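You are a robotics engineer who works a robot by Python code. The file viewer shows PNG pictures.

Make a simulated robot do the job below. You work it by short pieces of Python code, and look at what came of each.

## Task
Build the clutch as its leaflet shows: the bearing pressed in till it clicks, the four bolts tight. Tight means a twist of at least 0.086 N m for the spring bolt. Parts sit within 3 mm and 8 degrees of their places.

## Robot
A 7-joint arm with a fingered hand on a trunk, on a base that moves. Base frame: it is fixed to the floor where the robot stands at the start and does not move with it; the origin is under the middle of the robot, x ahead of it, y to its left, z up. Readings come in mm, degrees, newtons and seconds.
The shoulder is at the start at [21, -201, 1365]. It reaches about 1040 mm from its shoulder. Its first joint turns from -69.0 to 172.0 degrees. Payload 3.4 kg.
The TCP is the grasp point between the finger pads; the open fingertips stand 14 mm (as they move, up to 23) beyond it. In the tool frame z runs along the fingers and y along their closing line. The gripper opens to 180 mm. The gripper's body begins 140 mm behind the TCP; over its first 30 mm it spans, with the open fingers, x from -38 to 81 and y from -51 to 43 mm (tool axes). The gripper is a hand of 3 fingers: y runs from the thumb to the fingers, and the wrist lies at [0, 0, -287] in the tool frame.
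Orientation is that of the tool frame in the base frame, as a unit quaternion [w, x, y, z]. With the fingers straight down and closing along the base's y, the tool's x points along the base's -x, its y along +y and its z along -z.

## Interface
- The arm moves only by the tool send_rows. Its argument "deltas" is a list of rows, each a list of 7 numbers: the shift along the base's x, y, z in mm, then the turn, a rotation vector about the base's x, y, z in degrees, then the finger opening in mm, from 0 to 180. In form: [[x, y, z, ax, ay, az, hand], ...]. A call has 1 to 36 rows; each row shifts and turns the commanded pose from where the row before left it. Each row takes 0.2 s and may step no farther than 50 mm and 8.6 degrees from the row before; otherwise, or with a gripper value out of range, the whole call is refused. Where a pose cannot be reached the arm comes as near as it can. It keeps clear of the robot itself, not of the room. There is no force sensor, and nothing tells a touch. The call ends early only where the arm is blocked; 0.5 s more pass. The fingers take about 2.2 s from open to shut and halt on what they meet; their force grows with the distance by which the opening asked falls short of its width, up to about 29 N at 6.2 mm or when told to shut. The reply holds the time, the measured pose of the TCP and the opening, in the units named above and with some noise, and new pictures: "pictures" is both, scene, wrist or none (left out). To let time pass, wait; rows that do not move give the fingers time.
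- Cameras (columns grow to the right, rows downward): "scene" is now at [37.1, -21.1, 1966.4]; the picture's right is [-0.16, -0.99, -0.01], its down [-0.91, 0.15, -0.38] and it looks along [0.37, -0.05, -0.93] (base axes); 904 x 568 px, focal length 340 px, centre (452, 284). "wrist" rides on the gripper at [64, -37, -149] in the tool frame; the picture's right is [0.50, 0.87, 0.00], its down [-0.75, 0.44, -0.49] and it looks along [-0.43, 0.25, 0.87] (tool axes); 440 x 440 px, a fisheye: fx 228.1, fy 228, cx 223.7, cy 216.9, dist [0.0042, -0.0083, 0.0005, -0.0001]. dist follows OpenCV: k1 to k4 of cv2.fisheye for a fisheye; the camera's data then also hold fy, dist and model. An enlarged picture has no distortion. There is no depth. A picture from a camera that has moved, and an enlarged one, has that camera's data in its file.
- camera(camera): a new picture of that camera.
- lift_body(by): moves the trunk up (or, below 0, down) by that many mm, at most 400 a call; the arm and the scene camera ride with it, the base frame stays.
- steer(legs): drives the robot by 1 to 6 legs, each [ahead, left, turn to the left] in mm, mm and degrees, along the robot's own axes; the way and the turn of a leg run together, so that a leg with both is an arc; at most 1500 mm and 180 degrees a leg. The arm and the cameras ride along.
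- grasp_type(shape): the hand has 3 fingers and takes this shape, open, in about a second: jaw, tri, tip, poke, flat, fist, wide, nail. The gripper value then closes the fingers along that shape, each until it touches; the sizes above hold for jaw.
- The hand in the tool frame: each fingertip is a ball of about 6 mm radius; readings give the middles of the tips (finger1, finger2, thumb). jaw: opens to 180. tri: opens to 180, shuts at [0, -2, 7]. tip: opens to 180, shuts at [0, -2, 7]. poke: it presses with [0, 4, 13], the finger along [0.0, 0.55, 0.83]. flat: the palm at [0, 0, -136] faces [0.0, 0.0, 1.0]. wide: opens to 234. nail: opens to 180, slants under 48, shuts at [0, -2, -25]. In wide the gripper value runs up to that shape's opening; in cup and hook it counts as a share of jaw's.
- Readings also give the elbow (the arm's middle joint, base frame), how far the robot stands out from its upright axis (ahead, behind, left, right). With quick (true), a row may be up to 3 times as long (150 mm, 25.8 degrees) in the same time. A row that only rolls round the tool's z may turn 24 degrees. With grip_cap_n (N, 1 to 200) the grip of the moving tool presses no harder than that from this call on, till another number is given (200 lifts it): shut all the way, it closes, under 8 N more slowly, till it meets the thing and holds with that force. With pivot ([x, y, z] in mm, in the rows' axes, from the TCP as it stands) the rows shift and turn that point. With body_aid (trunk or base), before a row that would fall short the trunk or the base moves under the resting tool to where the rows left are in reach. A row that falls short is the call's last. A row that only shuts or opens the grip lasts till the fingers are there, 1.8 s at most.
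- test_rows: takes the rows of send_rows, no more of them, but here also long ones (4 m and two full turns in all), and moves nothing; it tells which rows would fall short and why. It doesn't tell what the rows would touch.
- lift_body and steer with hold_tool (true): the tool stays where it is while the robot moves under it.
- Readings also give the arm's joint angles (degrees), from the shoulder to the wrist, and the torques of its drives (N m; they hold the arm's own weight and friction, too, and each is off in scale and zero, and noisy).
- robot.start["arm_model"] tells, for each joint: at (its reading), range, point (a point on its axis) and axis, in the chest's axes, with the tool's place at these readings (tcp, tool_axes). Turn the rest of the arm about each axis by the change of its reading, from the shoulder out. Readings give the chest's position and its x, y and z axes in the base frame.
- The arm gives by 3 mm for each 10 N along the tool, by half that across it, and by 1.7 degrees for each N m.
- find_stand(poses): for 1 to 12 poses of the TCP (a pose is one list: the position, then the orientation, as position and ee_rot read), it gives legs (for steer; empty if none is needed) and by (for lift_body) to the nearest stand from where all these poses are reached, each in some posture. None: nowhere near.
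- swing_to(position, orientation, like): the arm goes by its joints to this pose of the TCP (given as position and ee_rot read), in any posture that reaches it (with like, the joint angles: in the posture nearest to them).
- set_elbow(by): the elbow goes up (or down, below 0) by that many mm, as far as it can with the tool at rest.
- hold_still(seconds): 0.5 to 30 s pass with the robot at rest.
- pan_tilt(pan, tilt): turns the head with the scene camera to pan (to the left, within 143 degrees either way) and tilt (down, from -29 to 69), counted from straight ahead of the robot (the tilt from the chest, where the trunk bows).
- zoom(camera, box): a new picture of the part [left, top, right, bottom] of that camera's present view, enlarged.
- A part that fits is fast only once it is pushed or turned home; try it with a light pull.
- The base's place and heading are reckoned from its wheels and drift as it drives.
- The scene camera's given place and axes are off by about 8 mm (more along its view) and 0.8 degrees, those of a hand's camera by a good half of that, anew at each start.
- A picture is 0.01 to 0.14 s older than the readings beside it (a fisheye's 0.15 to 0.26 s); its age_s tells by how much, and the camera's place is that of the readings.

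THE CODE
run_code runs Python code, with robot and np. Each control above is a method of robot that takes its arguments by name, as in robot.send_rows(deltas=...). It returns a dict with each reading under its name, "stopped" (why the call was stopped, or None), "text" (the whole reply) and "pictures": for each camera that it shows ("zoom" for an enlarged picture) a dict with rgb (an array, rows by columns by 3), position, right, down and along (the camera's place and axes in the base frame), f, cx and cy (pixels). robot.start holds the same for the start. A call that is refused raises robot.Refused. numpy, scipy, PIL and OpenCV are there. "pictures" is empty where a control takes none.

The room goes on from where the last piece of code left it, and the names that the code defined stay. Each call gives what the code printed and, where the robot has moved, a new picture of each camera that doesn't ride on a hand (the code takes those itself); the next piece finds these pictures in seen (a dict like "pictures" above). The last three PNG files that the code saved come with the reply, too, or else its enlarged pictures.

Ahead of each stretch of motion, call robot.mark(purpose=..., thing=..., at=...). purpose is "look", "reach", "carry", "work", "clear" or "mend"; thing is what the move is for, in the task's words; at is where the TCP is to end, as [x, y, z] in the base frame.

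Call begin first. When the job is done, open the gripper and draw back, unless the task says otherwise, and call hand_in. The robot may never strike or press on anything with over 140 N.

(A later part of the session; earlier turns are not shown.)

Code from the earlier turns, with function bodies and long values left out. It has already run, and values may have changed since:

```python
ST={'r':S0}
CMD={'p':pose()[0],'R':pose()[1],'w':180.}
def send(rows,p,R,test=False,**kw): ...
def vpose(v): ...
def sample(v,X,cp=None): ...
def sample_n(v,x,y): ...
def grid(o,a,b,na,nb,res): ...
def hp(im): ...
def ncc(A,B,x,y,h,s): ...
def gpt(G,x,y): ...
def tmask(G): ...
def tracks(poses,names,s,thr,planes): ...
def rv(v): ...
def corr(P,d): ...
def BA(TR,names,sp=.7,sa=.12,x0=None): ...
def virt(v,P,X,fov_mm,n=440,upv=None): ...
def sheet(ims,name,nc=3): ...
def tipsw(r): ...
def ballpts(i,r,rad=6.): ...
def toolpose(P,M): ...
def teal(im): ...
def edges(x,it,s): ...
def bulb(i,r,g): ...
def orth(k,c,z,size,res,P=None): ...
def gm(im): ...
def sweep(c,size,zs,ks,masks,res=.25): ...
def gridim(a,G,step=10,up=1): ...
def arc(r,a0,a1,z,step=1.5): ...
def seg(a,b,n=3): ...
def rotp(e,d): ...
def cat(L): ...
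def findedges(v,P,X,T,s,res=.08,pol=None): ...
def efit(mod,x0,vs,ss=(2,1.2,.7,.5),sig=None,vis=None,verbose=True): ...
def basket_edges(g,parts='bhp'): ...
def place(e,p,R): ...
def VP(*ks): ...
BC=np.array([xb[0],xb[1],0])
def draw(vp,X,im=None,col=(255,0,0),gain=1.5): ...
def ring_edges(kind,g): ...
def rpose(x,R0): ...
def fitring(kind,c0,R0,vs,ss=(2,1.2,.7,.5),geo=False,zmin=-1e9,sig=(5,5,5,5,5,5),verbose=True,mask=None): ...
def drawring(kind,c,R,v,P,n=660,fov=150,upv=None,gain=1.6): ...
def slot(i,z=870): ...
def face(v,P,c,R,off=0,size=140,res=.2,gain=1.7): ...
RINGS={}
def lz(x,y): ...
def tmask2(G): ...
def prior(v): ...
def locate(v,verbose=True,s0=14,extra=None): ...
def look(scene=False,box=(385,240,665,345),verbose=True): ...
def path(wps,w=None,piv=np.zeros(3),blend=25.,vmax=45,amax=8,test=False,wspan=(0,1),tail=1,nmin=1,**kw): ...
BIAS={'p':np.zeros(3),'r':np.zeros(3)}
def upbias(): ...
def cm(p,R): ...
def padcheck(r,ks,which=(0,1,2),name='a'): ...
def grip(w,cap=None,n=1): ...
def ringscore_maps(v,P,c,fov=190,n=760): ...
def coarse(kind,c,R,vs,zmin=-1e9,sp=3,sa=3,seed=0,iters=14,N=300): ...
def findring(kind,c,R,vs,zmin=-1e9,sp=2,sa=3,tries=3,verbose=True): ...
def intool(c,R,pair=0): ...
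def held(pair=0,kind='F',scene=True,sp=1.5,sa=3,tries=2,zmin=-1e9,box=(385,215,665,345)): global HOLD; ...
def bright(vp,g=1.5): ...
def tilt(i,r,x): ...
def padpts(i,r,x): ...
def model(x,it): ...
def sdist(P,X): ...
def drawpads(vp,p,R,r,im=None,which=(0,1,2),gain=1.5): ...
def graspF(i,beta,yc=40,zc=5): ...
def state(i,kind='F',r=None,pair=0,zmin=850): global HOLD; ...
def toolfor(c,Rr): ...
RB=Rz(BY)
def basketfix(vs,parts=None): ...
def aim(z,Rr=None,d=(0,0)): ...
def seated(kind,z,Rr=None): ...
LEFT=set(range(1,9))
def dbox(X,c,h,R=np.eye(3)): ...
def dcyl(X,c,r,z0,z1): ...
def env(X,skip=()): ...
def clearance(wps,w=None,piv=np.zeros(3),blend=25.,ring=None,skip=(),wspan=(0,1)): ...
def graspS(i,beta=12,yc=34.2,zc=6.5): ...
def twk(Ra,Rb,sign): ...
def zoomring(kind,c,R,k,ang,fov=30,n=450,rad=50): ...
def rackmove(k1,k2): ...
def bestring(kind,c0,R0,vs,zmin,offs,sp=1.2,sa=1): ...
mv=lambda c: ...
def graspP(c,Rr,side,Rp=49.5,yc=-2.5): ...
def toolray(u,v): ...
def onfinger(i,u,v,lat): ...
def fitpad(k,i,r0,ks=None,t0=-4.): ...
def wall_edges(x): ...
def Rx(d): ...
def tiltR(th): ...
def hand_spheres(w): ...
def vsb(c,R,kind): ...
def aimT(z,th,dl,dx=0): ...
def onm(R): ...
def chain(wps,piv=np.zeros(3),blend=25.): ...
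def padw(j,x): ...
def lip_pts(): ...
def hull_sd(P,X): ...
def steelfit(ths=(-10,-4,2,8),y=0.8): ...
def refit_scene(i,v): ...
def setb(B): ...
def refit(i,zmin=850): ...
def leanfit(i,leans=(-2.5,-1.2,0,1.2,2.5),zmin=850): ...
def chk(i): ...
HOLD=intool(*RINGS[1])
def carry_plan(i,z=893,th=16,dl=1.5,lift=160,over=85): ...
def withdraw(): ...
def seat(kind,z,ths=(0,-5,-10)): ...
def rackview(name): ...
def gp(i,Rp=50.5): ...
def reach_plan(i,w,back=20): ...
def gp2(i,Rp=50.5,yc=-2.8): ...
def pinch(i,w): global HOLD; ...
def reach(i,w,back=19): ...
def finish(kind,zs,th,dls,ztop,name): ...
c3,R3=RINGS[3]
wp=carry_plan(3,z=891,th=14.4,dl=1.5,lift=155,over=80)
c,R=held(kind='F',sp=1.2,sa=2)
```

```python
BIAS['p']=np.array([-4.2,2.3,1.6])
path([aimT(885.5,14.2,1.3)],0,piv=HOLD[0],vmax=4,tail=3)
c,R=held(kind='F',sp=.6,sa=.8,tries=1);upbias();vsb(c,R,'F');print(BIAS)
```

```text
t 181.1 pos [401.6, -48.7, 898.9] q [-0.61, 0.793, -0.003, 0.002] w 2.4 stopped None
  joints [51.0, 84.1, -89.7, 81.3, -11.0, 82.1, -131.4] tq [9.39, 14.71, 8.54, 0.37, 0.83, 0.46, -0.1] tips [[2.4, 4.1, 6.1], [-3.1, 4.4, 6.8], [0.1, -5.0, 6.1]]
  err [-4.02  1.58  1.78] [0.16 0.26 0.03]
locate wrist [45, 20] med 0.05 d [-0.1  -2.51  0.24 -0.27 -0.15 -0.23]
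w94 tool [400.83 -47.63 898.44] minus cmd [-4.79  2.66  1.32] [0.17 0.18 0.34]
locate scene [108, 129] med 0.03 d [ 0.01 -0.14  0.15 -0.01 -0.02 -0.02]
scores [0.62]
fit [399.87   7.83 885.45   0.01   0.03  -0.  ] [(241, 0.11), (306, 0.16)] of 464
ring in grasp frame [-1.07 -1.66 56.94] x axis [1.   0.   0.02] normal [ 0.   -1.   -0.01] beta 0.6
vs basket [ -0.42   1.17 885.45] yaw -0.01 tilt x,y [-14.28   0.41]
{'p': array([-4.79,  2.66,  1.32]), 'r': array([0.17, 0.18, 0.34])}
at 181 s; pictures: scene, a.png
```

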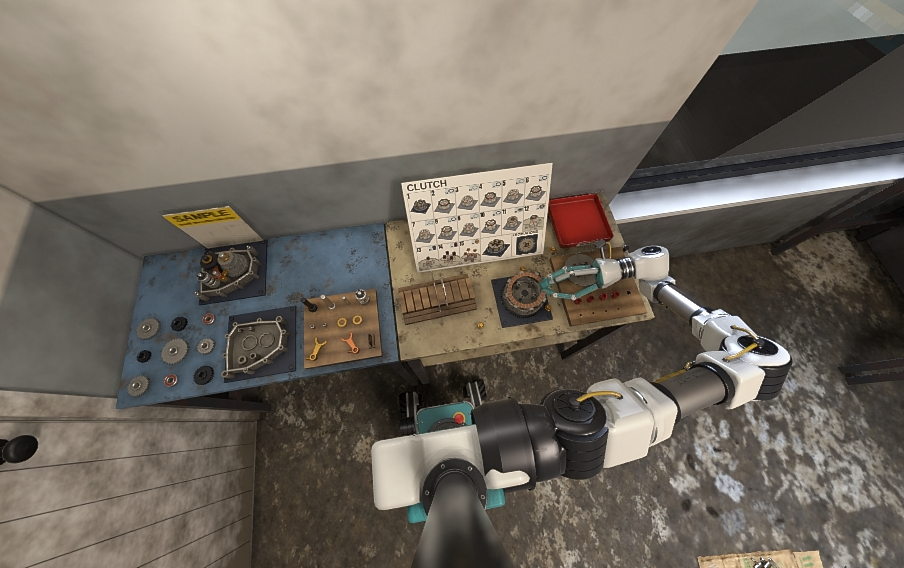

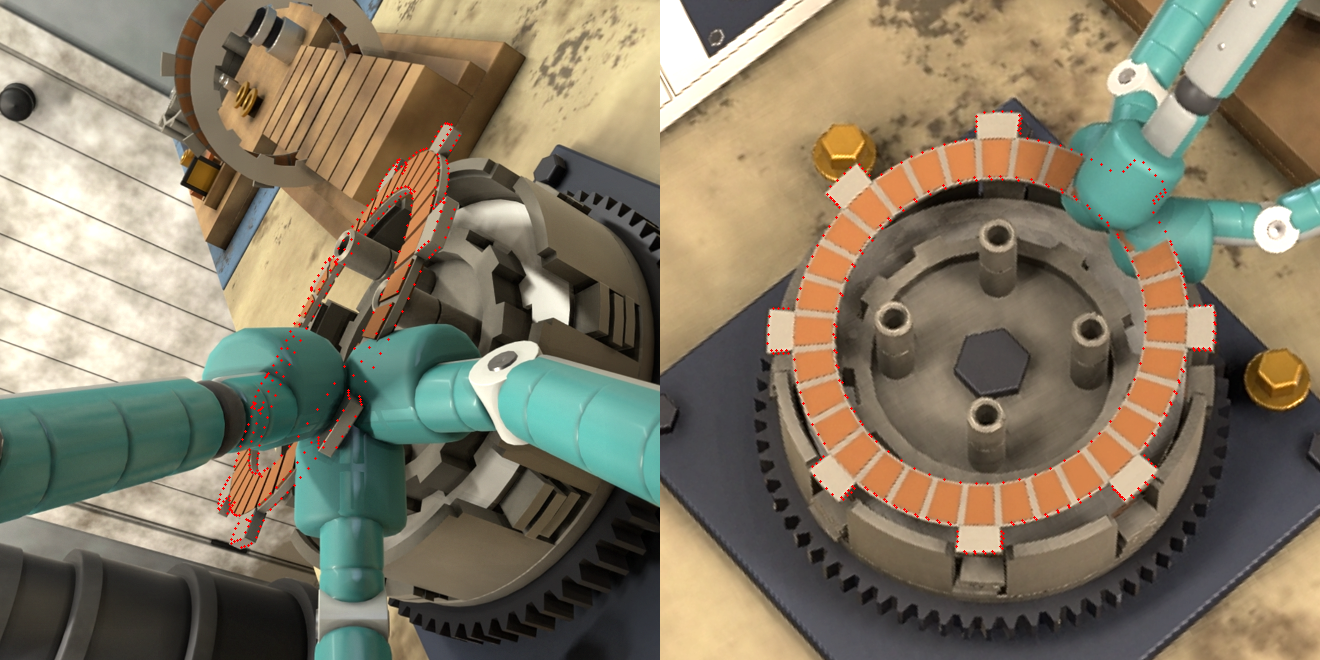

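```python
BIAS['p'][0]=-4.5
finish('F',(882,870.5),13.9,(1.2,1.1),858.3,'friction plate')
```

```text
t 182.8 pos [403.1, -48.5, 882.9] q [-0.613, 0.79, -0.001, 0.006] w 2.4 stopped None
  joints [49.7, 82.4, -90.0, 79.2, -10.2, 82.4, -133.7] tq [9.92, 14.58, 8.51, 0.37, 0.77, 0.48, -0.03] tips [[2.4, 4.1, 6.1], [-3.1, 4.4, 6.8], [0.1, -5.0, 6.1]]
  err [-2.62  1.93  1.09] [ 0.26  0.15 -0.13]
locate wrist [37, 17] med 0.06 d [ 0.63 -2.73 -0.09 -0.31 -0.09 -0.18]
w95 tool [403.19 -47.68 883.28] minus cmd [-2.54  2.74  1.48] [0.24 0.06 0.22]
locate scene [110, 129] med 0.03 d [-0.08 -0.1   0.09 -0.01 -0.02 -0.02]
scores [0.59]
fit [401.44   8.   870.89  -0.08  -0.03  -0.01] [(231, 0.12), (306, 0.17)] of 464
ring in grasp frame [-2.02 -1.85 57.  ] x axis [ 1.   -0.    0.04] normal [-0.   -1.   -0.01] beta 0.9
vs basket [  1.15   1.29 870.89] yaw 0.91 tilt x,y [-13.54  -0.25]
not letting go [1.15 0.19 0.39] 13.543368666648803
at 183 s; pictures: scene, a.png
```

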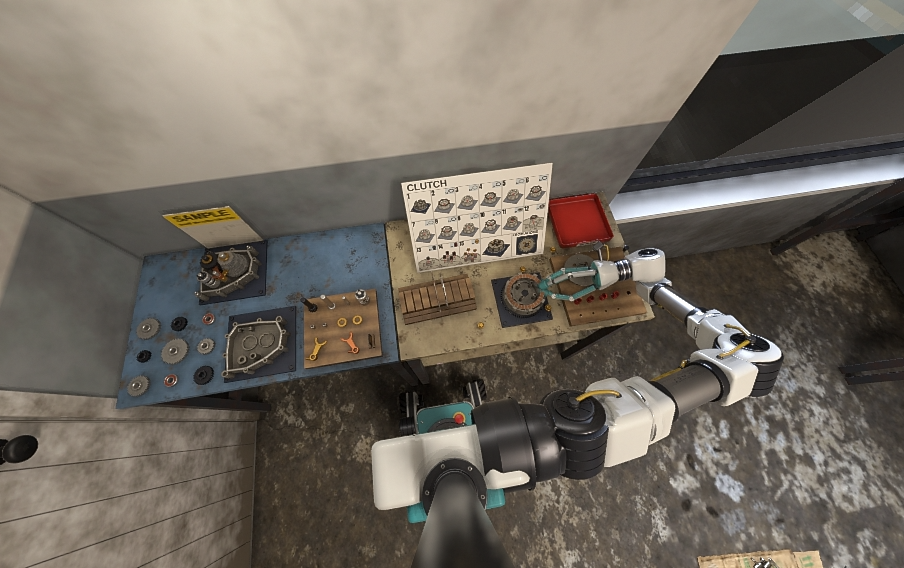

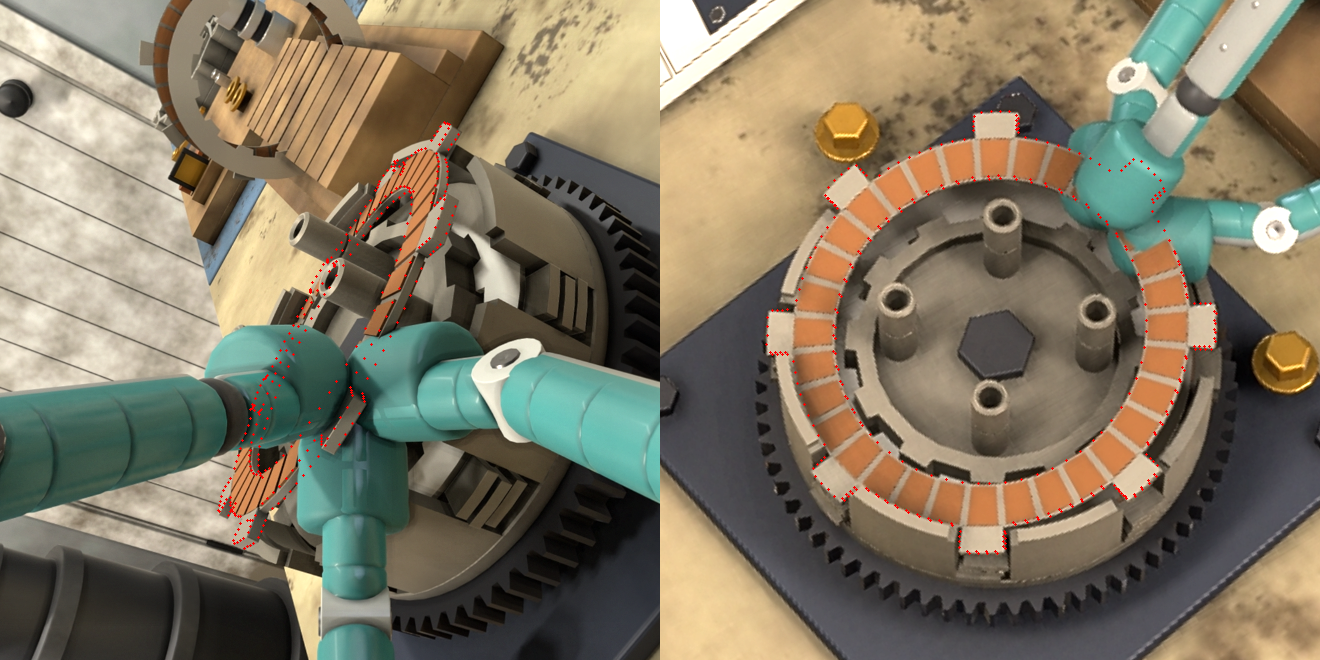

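```python
finish('F',(870.6,),13.6,(1.1,),858.3,'friction plate')
```

```text
t 183.7 pos [401.4, -48.1, 884.3] q [-0.613, 0.79, -0.006, 0.01] w 2.4 stopped None
  joints [49.1, 83.2, -90.1, 80.4, -9.5, 81.4, -134.0] tq [9.45, 15.71, 8.09, 0.82, 0.85, 0.41, -0.1] tips [[2.4, 4.1, 6.1], [-3.1, 4.4, 6.8], [0.1, -5.0, 6.1]]
  err [-2.3   2.55  2.73] [0.32 0.11 0.04]
locate wrist [40, 17] med 0.06 d [ 1.1  -1.31 -0.01 -0.5  -0.16 -0.25]
w96 tool [400.67 -47.23 883.81] minus cmd [-3.03  3.42  2.23] [0.35 0.07 0.64]
locate scene [108, 129] med 0.02 d [-0.08 -0.2   0.14 -0.01 -0.02 -0.02]
scores [0.58]
fit [400.02   8.72 871.26   0.04   0.02  -0.01] [(237, 0.1), (288, 0.19)] of 464
ring in grasp frame [-1.41 -1.71 57.3 ] x axis [1.   0.   0.03] normal [ 0.   -1.   -0.01] beta 0.7
vs basket [ -0.26   2.04 871.26] yaw -0.52 tilt x,y [-13.62   0.1 ]
not letting go [-0.26  0.94  0.66] 13.619247290400928
at 184 s; pictures: scene, a.png
```

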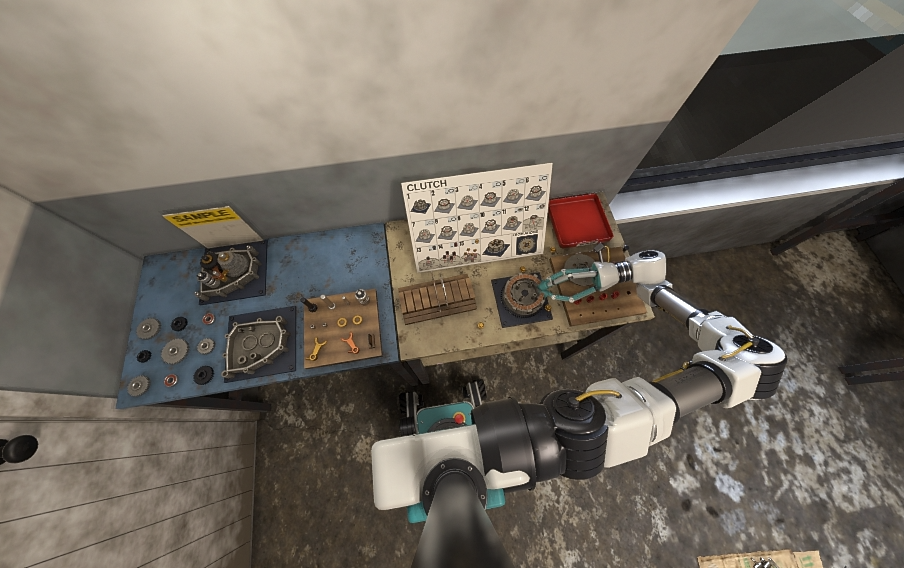

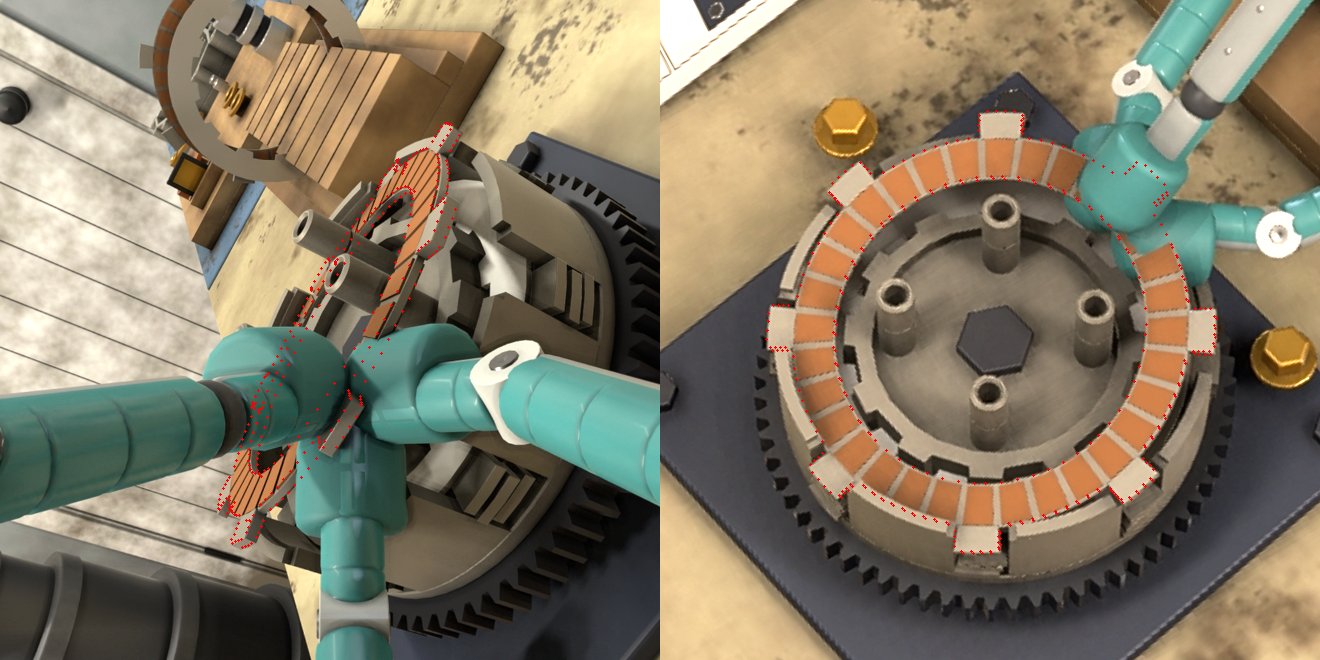

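```python
path([(CMD['p']+[.4,-1.1,-.5],None)],0,tail=2)
c,R=held(kind='F',sp=.6,sa=.8,tries=1);upbias();vsb(c,R,'F')
e=RB.T@(c-BC);assert .2<e[1]<1.5 and abs(e[0])<.8
robot.mark(purpose='clear',thing='friction plate',at=[float(x) for x in ST['p']+[0,-46,26]])
send([[0,0,0,0,0,0,12]],CMD['p'],CMD['R'])
withdraw();c,R=seat('F',856.8,(0,-3,-6))
```

```text
t 184.4 pos [402.4, -49.6, 883.6] q [-0.613, 0.79, -0.006, 0.009] w 2.4 stopped None
  joints [49.1, 83.1, -90.1, 80.0, -9.5, 81.6, -134.1] tq [10.29, 14.92, 8.57, 0.3, 0.73, 0.58, -0.01] tips [[2.4, 4.1, 6.1], [-3.1, 4.4, 6.8], [0.1, -5.0, 6.1]]
  err [-1.7   2.15  2.53] [0.32 0.2  0.11]
locate wrist [39, 17] med 0.06 d [-0.12 -1.05  0.26 -0.24 -0.14 -0.2 ]
w97 tool [400.45 -48.24 882.99] minus cmd [-3.65  3.51  1.91] [0.36 0.11 0.3 ]
locate scene [108, 129] med 0.02 d [-0.07 -0.03  0.08 -0.01 -0.02 -0.02]
scores [0.59]
fit [400.51   7.26 870.69   0.08   0.01   0.11] [(233, 0.14), (302, 0.18)] of 464
ring in grasp frame [-1.   -1.83 56.81] x axis [1.   0.   0.03] normal [ 0.   -1.   -0.01] beta 0.6
vs basket [  0.21   0.58 870.69] yaw -0.57 tilt x,y [-13.7    0.23]
t 185.6 pos [402.6, -49.6, 884.0] q [-0.614, 0.789, -0.007, 0.01] w 11.8 stopped None
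  joints [49.1, 83.1, -90.0, 80.0, -9.5, 81.6, -134.0] tq [9.46, 15.22, 7.97, 0.22, 0.55, 0.35, -0.02] tips [[6.8, 5.4, 5.6], [-7.1, 5.2, 6.1], [-0.4, -8.9, 6.2]]
  err [-1.5   2.15  2.93] [ 0.48  0.18 -0.05]
t 186.9 pos [402.1, -95.5, 907.0] q [-0.613, 0.79, -0.008, 0.01] w 19.6 stopped None
  joints [49.9, 83.9, -88.1, 73.5, -10.1, 89.3, -132.7] tq [10.23, 16.51, 8.44, 0.21, 0.8, 0.51, -0.04] tips [[14.0, 7.9, 6.8], [-14.5, 8.1, 6.9], [0.0, -15.9, 7.2]]
  err [-2.    2.25 -0.07] [ 0.32  0.25 -0.14]
fit [399.57   7.25 856.66  -0.3   -0.26  -0.01] [(271, 0.17)] of 464
vs basket [ -0.73   0.59 856.66] yaw -0.34 tilt x,y [-0.06 -0.33]
at 187 s; pictures: scene, a.png
```

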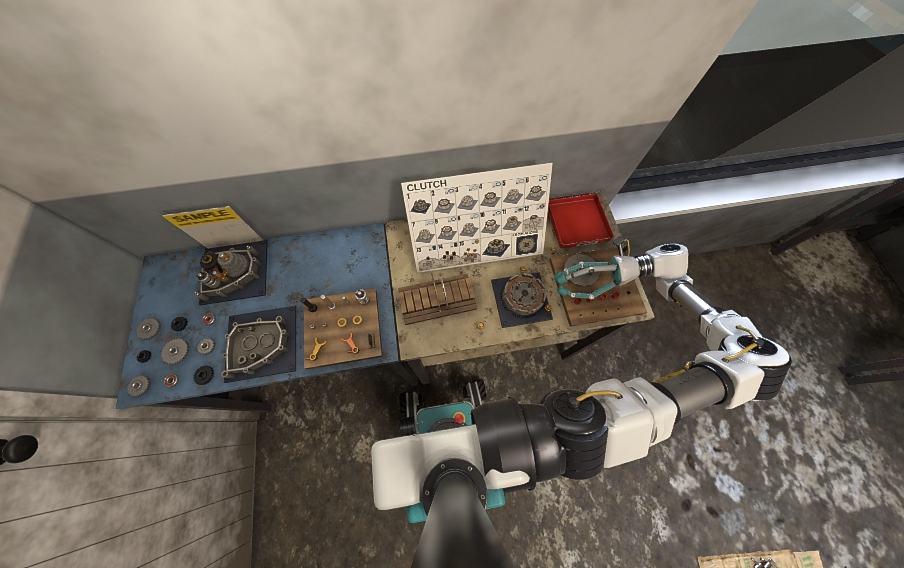

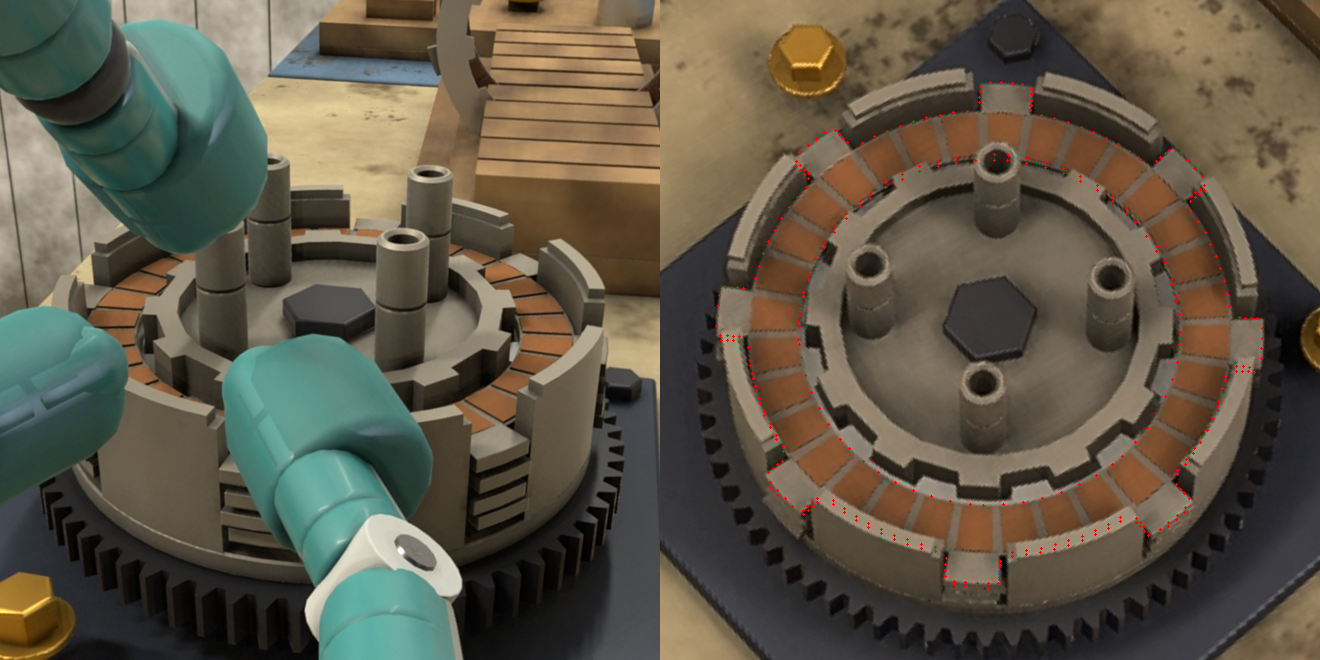

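```python
wp=reach(5,12)
path(wp,12,blend=30,tail=3)
look(True);upbias();print(BIAS,ST['r']['elbow'],ST['r']['fingertips'])
leanfit(4,(-1.5,0,1.5))
leanfit(5,(-1.5,0,1.5))
```

```text
clearance [((5.6, 1.0, 29), 'plate4'), ((9.9, 1.0, 28), 'plate5')]
t 190.1 pos [432.5, 239.1, 944.2] q [-0.004, 0.997, 0.039, 0.063] w 14.0 stopped None
  joints [88.6, 37.7, -80.3, 116.9, -97.3, 95.7, -16.1] tq [20.07, 0.93, 10.07, 1.17, 0.77, -0.23, -0.03] tips [[11.6, 5.6, 6.5], [-11.0, 6.3, 6.8], [0.1, -12.8, 7.4]]
  err [-2.65 -0.13  2.86] [0.36 0.22 0.35]
locate wrist [72, 32] med 0.05 d [-2.52  0.61 -1.07 -0.06  0.18 -0.23]
w99 tool [431.87 241.04 945.46] minus cmd [-3.29  1.81  4.12] [0.37 0.23 0.59]
locate scene [124, 31] med 0.02 d [ 0.02 -0.    0.01 -0.01 -0.02 -0.01]
{'p': array([-3.29,  1.81,  4.12]), 'r': array([0.37, 0.23, 0.59])} [359.0, -113.2, 1193.5] [[11.6, 5.6, 6.5], [-11.0, 6.3, 6.8], [0.1, -12.8, 7.4]]
-1.5 [439.63 269.48 874.28] lean -2.38 0.43
0 [439.7 269.5 874.2] lean -2.37 0.43
1.5 [439.85 269.45 873.86] lean -2.42 0.42
ring in grasp frame [  1.02 -27.48  71.98] x axis [ 0.96 -0.01 -0.29] normal [-0.   -1.    0.04] beta 2.6
-1.5 [440.65 245.48 867.3 ] lean -1.59 0.42
0 [440.61 245.44 867.23] lean -1.62 0.42
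1.5 [440.59 245.43 867.14] lean -1.59 0.42
ring in grasp frame [-0.81 -3.45 78.7 ] x axis [0.88 0.01 0.48] normal [-0.   -1.    0.03] beta 1.8
at 190 s; pictures: scene, a.png
```

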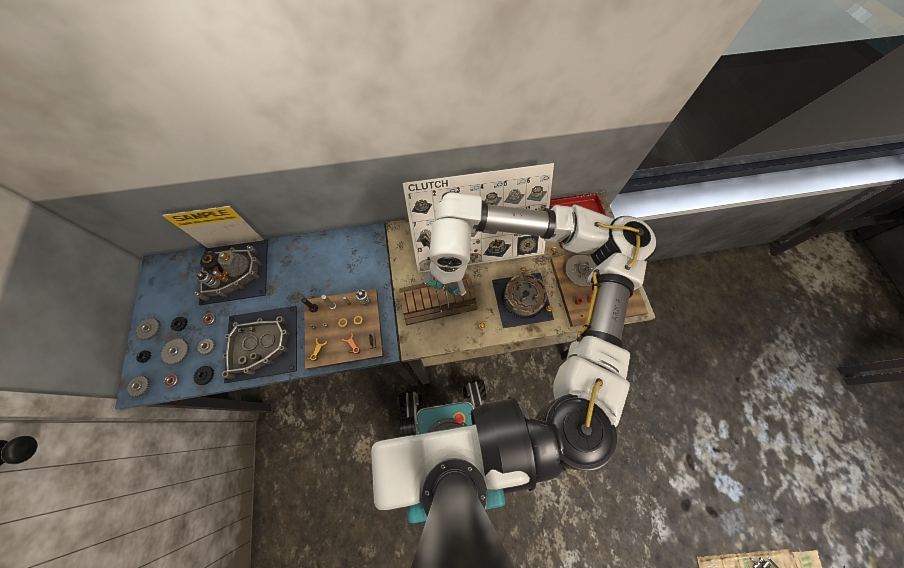

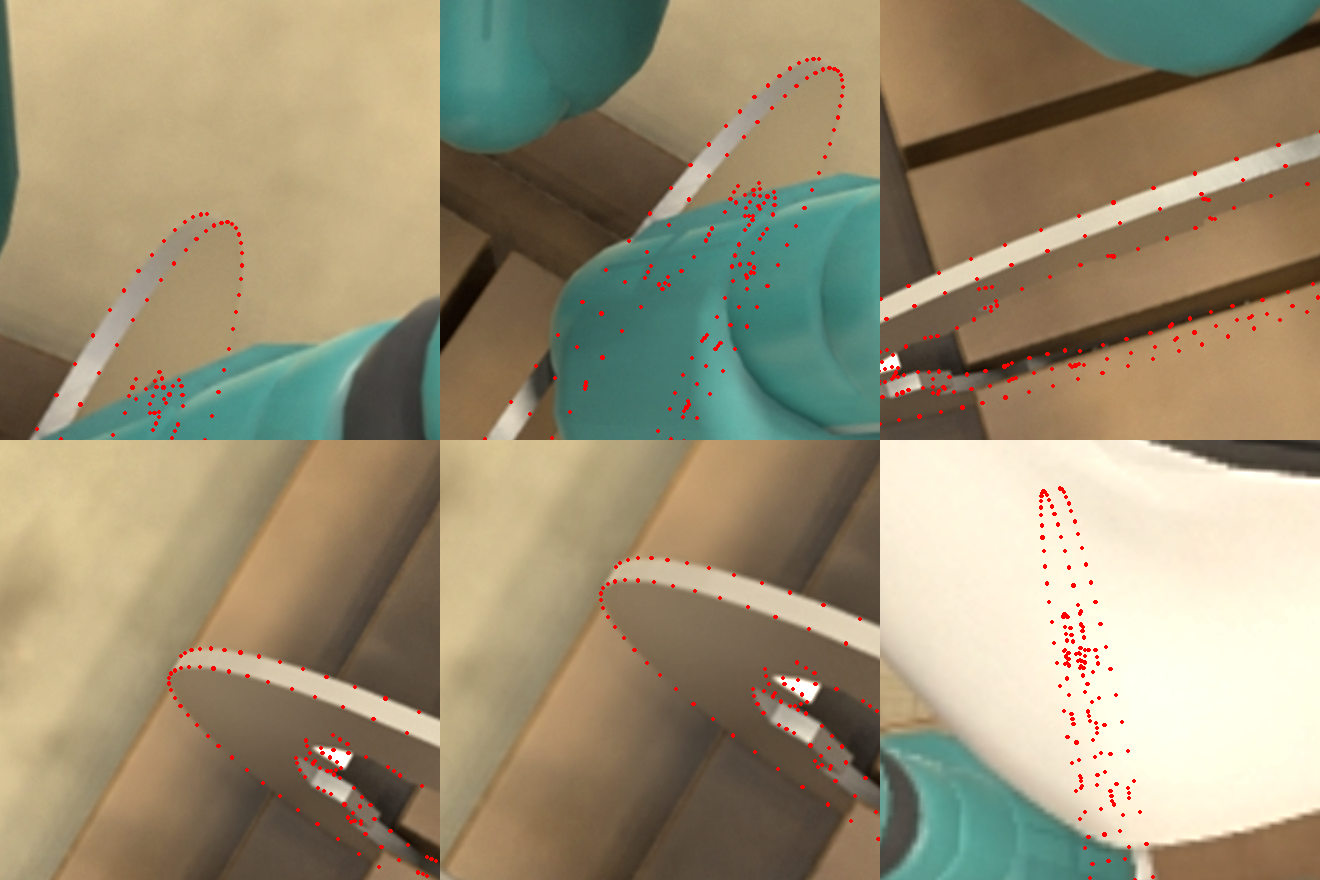

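```python
BIAS['p']=np.array([-3.4,2.5,3.0])
pinch(5,12)
assert abs(HOLD[0][1]+2)<2.5 and abs(HOLD[0][2]-57)<3 and ST['r']['width']<5
BB=dict(p=np.array([-3.3,2.6,2]),r=np.array([.3,0,.4]))
wp=carry_plan(5,z=889,th=13,dl=1.8,lift=125,over=70)
clearance(wp,0,piv=HOLD[0],blend=35,ring=(*HOLD,54),skip=('rack','rackbase'))
robot.mark(purpose='carry',thing='steel plate',at=[float(x) for x in aimT(871.8,13,1.3)[0]])
path(wp,0,piv=HOLD[0],blend=35,tail=3)
c,R=held(kind='S',sp=1.2,sa=2);upbias();vsb(c,R,'S');print(BIAS)
```

```text
t 191.2 pos [434.3, 242.1, 923.5] q [-0.003, 0.996, 0.038, 0.075] w 14.0 stopped None
  joints [87.0, 37.6, -81.7, 118.1, -100.8, 94.3, -14.9] tq [19.73, 0.85, 9.63, 1.34, 0.62, -0.25, -0.01] tips [[11.6, 5.6, 6.5], [-11.0, 6.3, 6.8], [0.1, -12.8, 7.4]]
  err [-1.39  2.73  2.37] [0.38 0.24 0.32]
t 192.5 pos [434.3, 242.1, 923.2] q [-0.004, 0.996, 0.038, 0.075] w 0.7 stopped None
  joints [87.0, 37.6, -81.7, 118.1, -100.8, 94.2, -14.9] tq [19.91, 1.0, 9.88, 1.14, 0.71, -0.18, -0.04] tips [[3.8, 4.0, 7.0], [-3.6, 3.2, 5.2], [0.4, -4.3, 5.8]]
  err [-1.39  2.73  2.07] [0.5  0.25 0.33]
locate wrist [70, 27] med 0.05 d [-2.83  0.97 -1.61  0.09  0.13 -0.33]
w100 tool [430.94 243.06 924.06] minus cmd [-4.74  3.69  2.93] [0.49 0.28 0.72]
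ring in grasp frame [ 1.28 -1.48 57.6 ] x axis [ 1. -0. -0.] normal [-0.   -1.    0.03] beta 1.7
locate wrist [70, 27] med 0.05 d [-2.82  0.97 -1.61  0.09  0.12 -0.33]
w101 tool [430.95 243.06 924.06] minus cmd [-4.74  3.69  2.93] [0.49 0.28 0.72]
scores [0.48, 0.48, 0.48]
fit [440.64 245.1  867.3   -0.06  -0.06  -0.9 ] [(164, 0.04)] of 528
ring in grasp frame [ 1.24 -1.1  57.6 ] x axis [ 1.   -0.01  0.02] normal [-0.01 -1.    0.02] beta 1.3
moved [-0.01 -0.38  0.  ]
clearance [((1.2, 0.0, 32), 'plate4'), ((7.5, 1.0, 56), 'basket'), ((11.1, 0.0, 56), 'table'), ((12.2, 1.0, 0), 'posts')]
t 196.2 pos [399.9, -49.1, 900.6] q [-0.632, 0.775, -0.001, 0.002] w 1.2 stopped None
  joints [48.9, 82.8, -89.0, 79.4, -8.5, 84.7, -133.3] tq [10.68, 15.5, 8.11, 0.91, 0.77, 0.46, -0.02] tips [[3.3, 3.8, 7.2], [-3.9, 4.0, 6.4], [0.4, -4.3, 5.8]]
  err [-2.37  1.65  3.03] [ 0.36 -0.13  0.23]
locate wrist [43, 24] med 0.06 d [-0.77 -1.51 -0.65 -0.17 -0.19 -0.28]
w102 tool [400.14 -48.7  900.97] minus cmd [-2.14  2.05  3.4 ] [ 0.53 -0.17  0.48]
locate scene [106, 129] med 0.03 d [-0.05 -0.01  0.1  -0.01 -0.02 -0.02]
scores [0.64, 0.64]
fit [398.13   7.36 890.24   0.11   0.02  -0.08] [(241, 0.05), (361, 0.17)] of 528
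ring in grasp frame [-2.02 -0.6  57.08] x axis [ 1.   -0.    0.07] normal [-0. -1.  0.] beta 0.1
vs basket [ -2.18   0.73 890.24] yaw 3.06 tilt x,y [-11.53  -0.09]
{'p': array([-2.14,  2.05,  3.4 ]), 'r': array([ 0.53, -0.17,  0.48])}
at 196 s; pictures: scene, a.png
```

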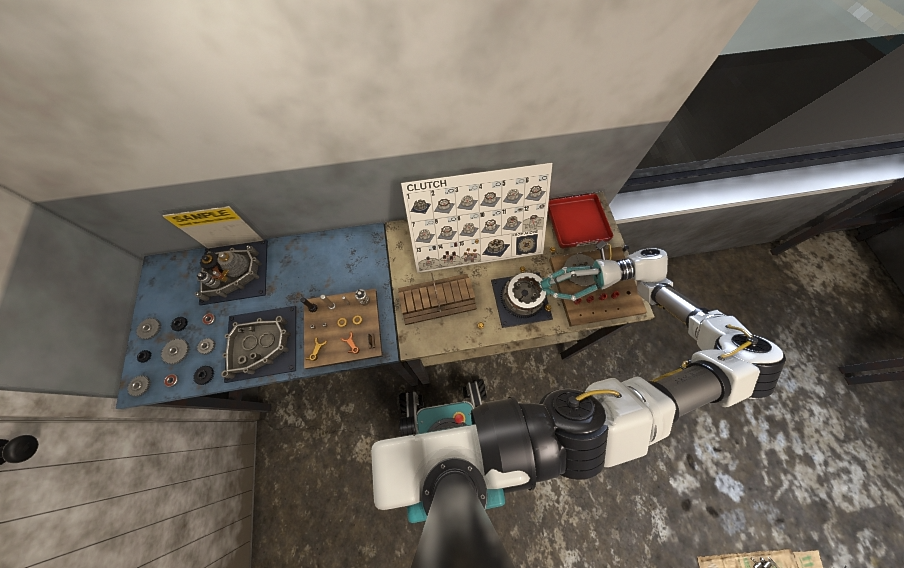

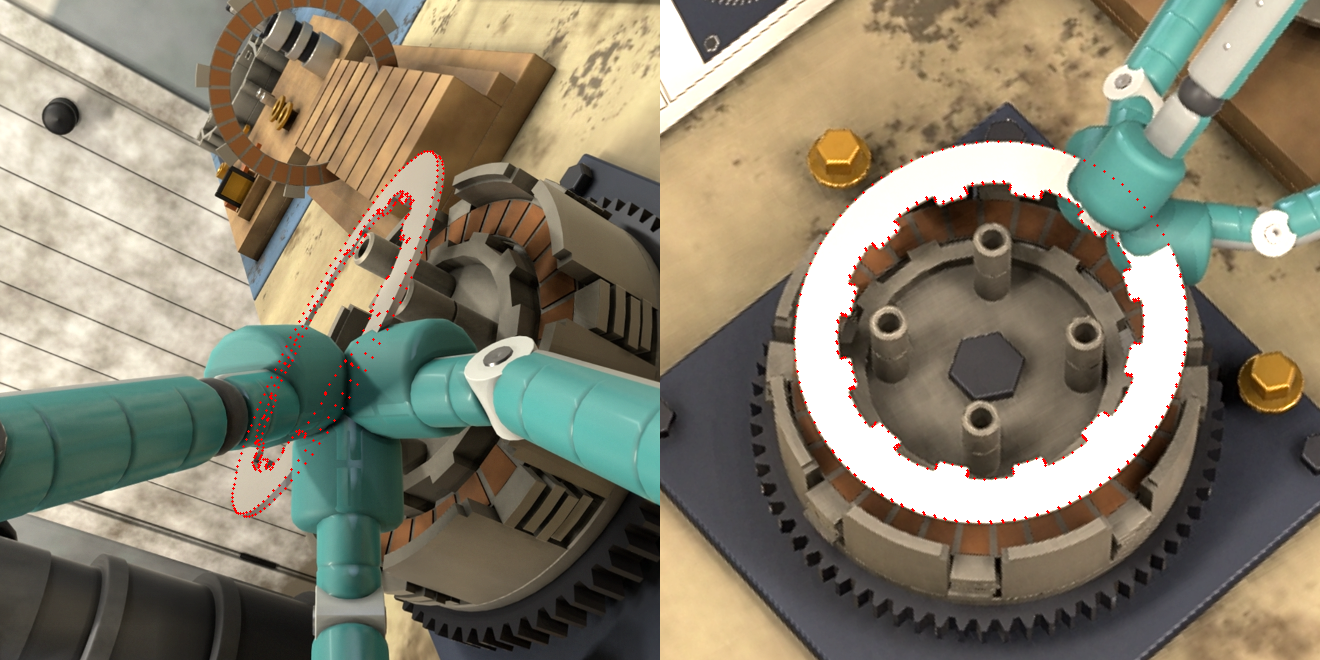

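```python
BIAS['p']=np.array([-2.8,2.5,2.5])
path([aimT(883,12.5,1.4),aimT(874.5,12.5,1.4)],0,piv=HOLD[0],blend=3,vmax=6,amax=3,tail=3)
c,R=held(kind='S',sp=.6,sa=.8,tries=1);upbias();vsb(c,R,'S');print(BIAS,ST['r']['elbow'])
```

```text
t 197.7 pos [400.1, -48.7, 886.3] q [-0.625, 0.78, -0.02, 0.02] w 1.2 stopped None
  joints [46.9, 84.0, -89.5, 81.6, -6.5, 80.7, -135.5] tq [9.21, 15.73, 8.39, 0.72, 0.74, 0.59, -0.04] tips [[3.3, 3.8, 7.2], [-3.9, 4.0, 6.4], [0.4, -4.3, 5.8]]
  err [-1.95  1.63  2.63] [0.34 0.23 0.24]
locate wrist [39, 26] med 0.05 d [ 0.41 -0.97 -0.02 -0.3  -0.14 -0.21]
w103 tool [399.83 -47.79 886.56] minus cmd [-2.21  2.53  2.89] [0.46 0.15 0.46]
locate scene [106, 129] med 0.03 d [-0.14 -0.14  0.06 -0.01 -0.01 -0.02]
scores [0.63]
fit [400.93   7.74 874.95  -0.03   0.01  -0.06] [(232, 0.06), (361, 0.18)] of 528
ring in grasp frame [-1.9  -0.66 56.7 ] x axis [ 1.   -0.    0.07] normal [-0. -1.  0.] beta 0.2
vs basket [  0.64   1.04 874.95] yaw -0.0 tilt x,y [-12.63   0.28]
{'p': array([-2.21,  2.53,  2.89]), 'r': array([0.46, 0.15, 0.46])} [84.6, -283.1, 1159.7]
at 198 s; pictures: scene, a.png
```

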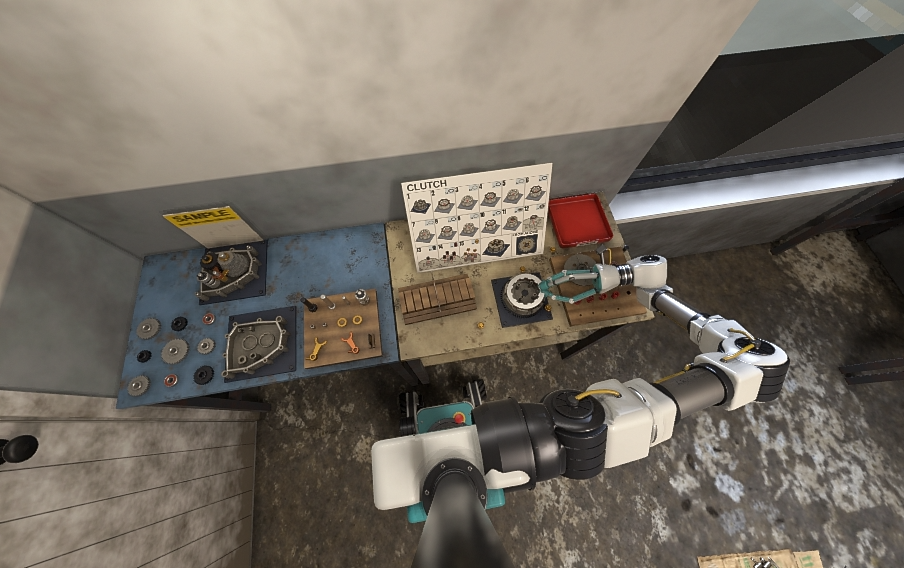

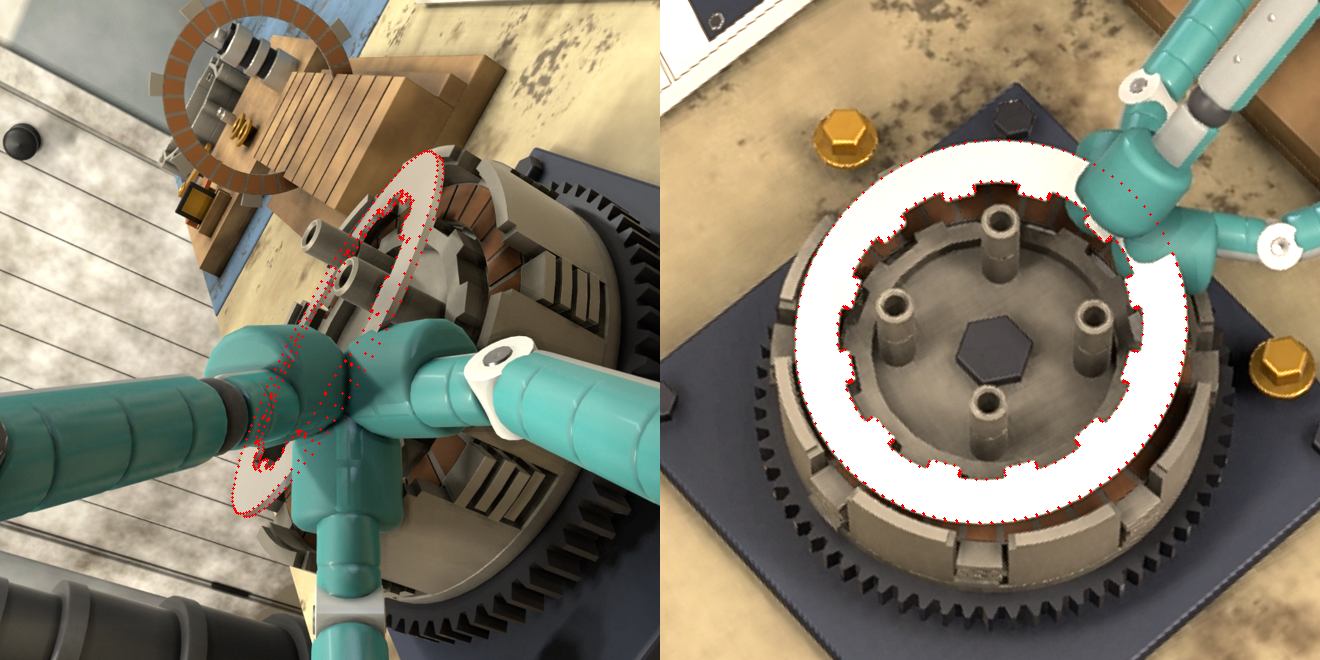

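```python
path([(CMD['p']+[-.5,.2,-3.8],None)],0,nmin=2,tail=3)
c,R=held(kind='S',sp=.6,sa=.8,tries=1);upbias();vsb(c,R,'S')
e=RB.T@(c-BC);assert .75<e[1]<1.9 and abs(e[0])<.45 and e[2]<872
robot.mark(purpose='clear',thing='steel plate',at=[float(x) for x in ST['p']+[0,-46,26]])
send([[0,0,0,0,0,0,11]],CMD['p'],CMD['R'])
withdraw();c,R=seat('S',859.1,(0,-1.5,-3))
```

```text
t 198.8 pos [398.4, -46.8, 882.5] q [-0.625, 0.78, -0.02, 0.02] w 1.2 stopped None
  joints [46.5, 83.8, -89.6, 81.4, -6.4, 80.6, -136.0] tq [9.26, 15.76, 8.07, 0.47, 0.73, 0.59, -0.1] tips [[3.3, 3.8, 7.2], [-3.9, 4.0, 6.4], [0.4, -4.3, 5.8]]
  err [-3.15  3.33  2.63] [0.34 0.23 0.24]
locate wrist [41, 20] med 0.06 d [ 0.12 -1.49  0.08 -0.32 -0.15 -0.16]
w104 tool [397.94 -47.47 882.55] minus cmd [-3.61  2.65  2.68] [0.46 0.17 0.46]
locate scene [108, 129] med 0.03 d [-0.11 -0.18  0.05 -0.02 -0.02 -0.02]
scores [0.63]
fit [399.12   8.04 870.97  -0.09  -0.01  -0.11] [(241, 0.06), (360, 0.18)] of 528
ring in grasp frame [-1.81 -0.68 56.68] x axis [ 1.   -0.    0.07] normal [-0. -1.  0.] beta 0.1
vs basket [ -1.17   1.38 870.97] yaw -0.06 tilt x,y [-12.61   0.31]
Traceback (most recent call last):
  File "code143", line 3, in <module>
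    e=RB.T@(c-BC);assert .75<e[1]<1.9 and abs(e[0])<.45 and e[2]<872
                         ^^^^^^^^^^^^^^^^^^^^^^^^^^^^^^^^^^^^^^^^^^^
AssertionError
at 199 s; pictures: scene, a.png
```

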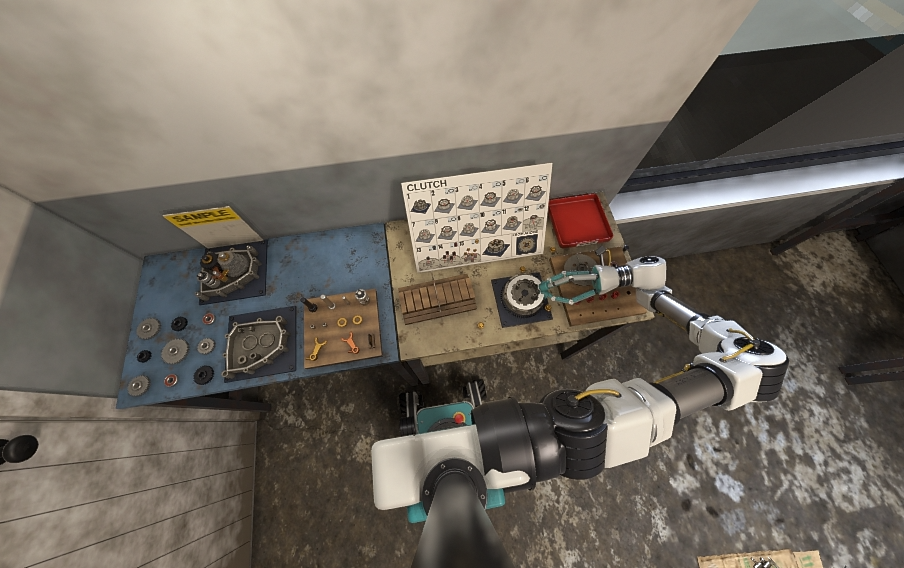

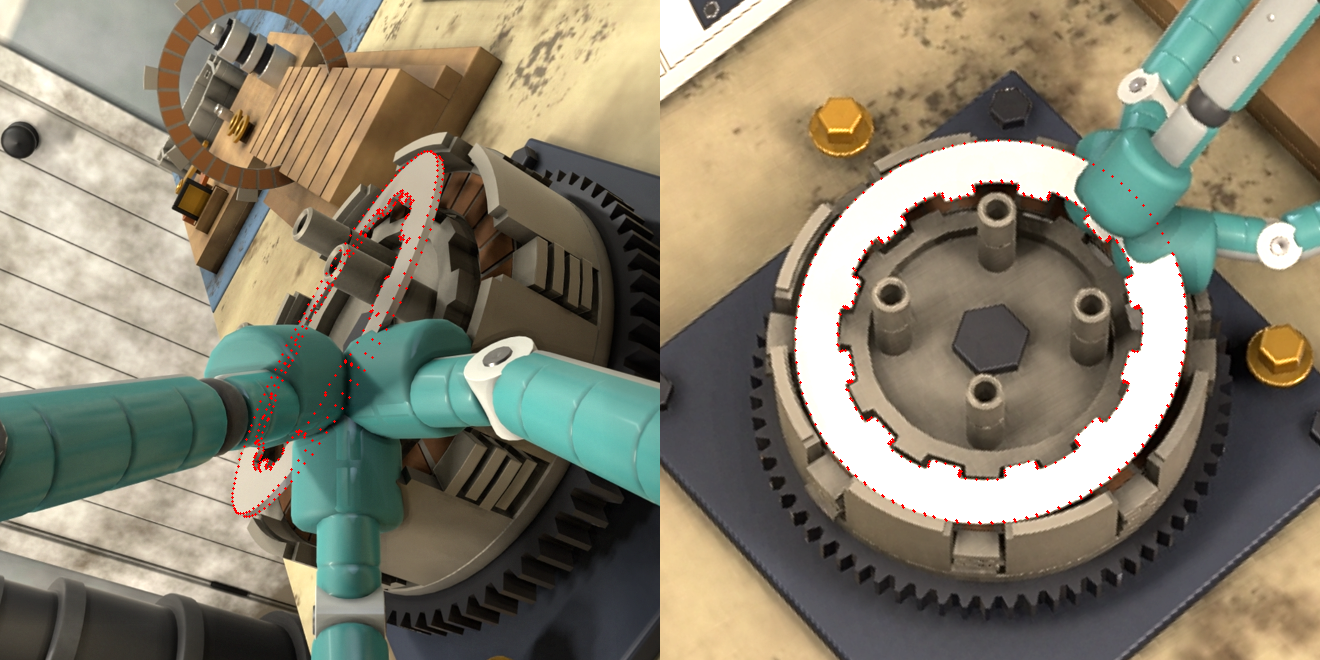

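```python
robot.mark(purpose='carry',thing='steel plate',at=[float(x) for x in ST['p']+[1,0,0]])
path([(CMD['p']+[.9,0,0],None)],0,tail=3)
c,R=held(kind='S',sp=.6,sa=.8,tries=1);upbias();vsb(c,R,'S')
e=RB.T@(c-BC);assert .75<e[1]<1.9 and abs(e[0])<.55 and e[2]<872
robot.mark(purpose='clear',thing='steel plate',at=[float(x) for x in ST['p']+[0,-46,26]])
send([[0,0,0,0,0,0,11]],CMD['p'],CMD['R'])
withdraw();c,R=seat('S',859.1,(0,-1.5,-3))
```

```text
t 199.7 pos [400.0, -48.6, 882.1] q [-0.625, 0.78, -0.02, 0.02] w 1.2 stopped None
  joints [46.5, 83.6, -89.5, 81.1, -6.4, 80.7, -136.0] tq [9.72, 15.8, 8.24, 0.41, 0.76, 0.53, -0.07] tips [[3.3, 3.8, 7.2], [-3.9, 4.0, 6.4], [0.4, -4.3, 5.8]]
  err [-2.45  1.53  2.23] [0.34 0.23 0.24]
locate wrist [39, 21] med 0.06 d [ 1.85 -2.15  1.51 -0.19 -0.08 -0.17]
w105 tool [399.1  -47.66 881.76] minus cmd [-3.35  2.46  1.89] [0.45 0.17 0.48]
locate scene [108, 129] med 0.03 d [-0.14 -0.17  0.06 -0.01 -0.01 -0.02]
scores [0.62]
fit [400.32   7.77 870.2    0.03   0.02  -0.22] [(231, 0.06), (361, 0.18)] of 528
ring in grasp frame [-1.75 -0.69 56.61] x axis [ 1.   -0.    0.07] normal [-0. -1.  0.] beta 0.2
vs basket [  0.03   1.09 870.2 ] yaw -0.09 tilt x,y [-12.65   0.3 ]
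t 201.2 pos [399.7, -47.9, 882.4] q [-0.625, 0.78, -0.02, 0.02] w 11.1 stopped None
  joints [46.5, 83.6, -89.5, 81.1, -6.4, 80.8, -135.9] tq [8.66, 16.08, 7.13, 0.3, 0.09, 0.0, -0.04] tips [[7.1, 5.2, 7.3], [-7.6, 4.8, 6.0], [0.5, -9.4, 6.0]]
  err [-2.75  2.23  2.53] [0.34 0.23 0.24]
t 202.4 pos [398.9, -93.3, 908.8] q [-0.625, 0.78, -0.02, 0.02] w 20.5 stopped None
  joints [47.3, 85.0, -87.6, 75.2, -7.1, 88.3, -134.1] tq [9.72, 17.1, 8.32, -0.52, 0.8, 0.52, -0.03] tips [[14.8, 7.6, 7.0], [-13.9, 7.9, 7.1], [0.1, -16.4, 7.2]]
  err [-3.55  2.83  2.93] [0.34 0.23 0.24]
fit [401.39   7.53 860.96   0.06  -0.04  -0.08] [(383, 0.16)] of 528
vs basket [  1.09   0.83 860.96] yaw -0.24 tilt x,y [-2.53  2.33]
at 202 s; pictures: scene, a.png
```

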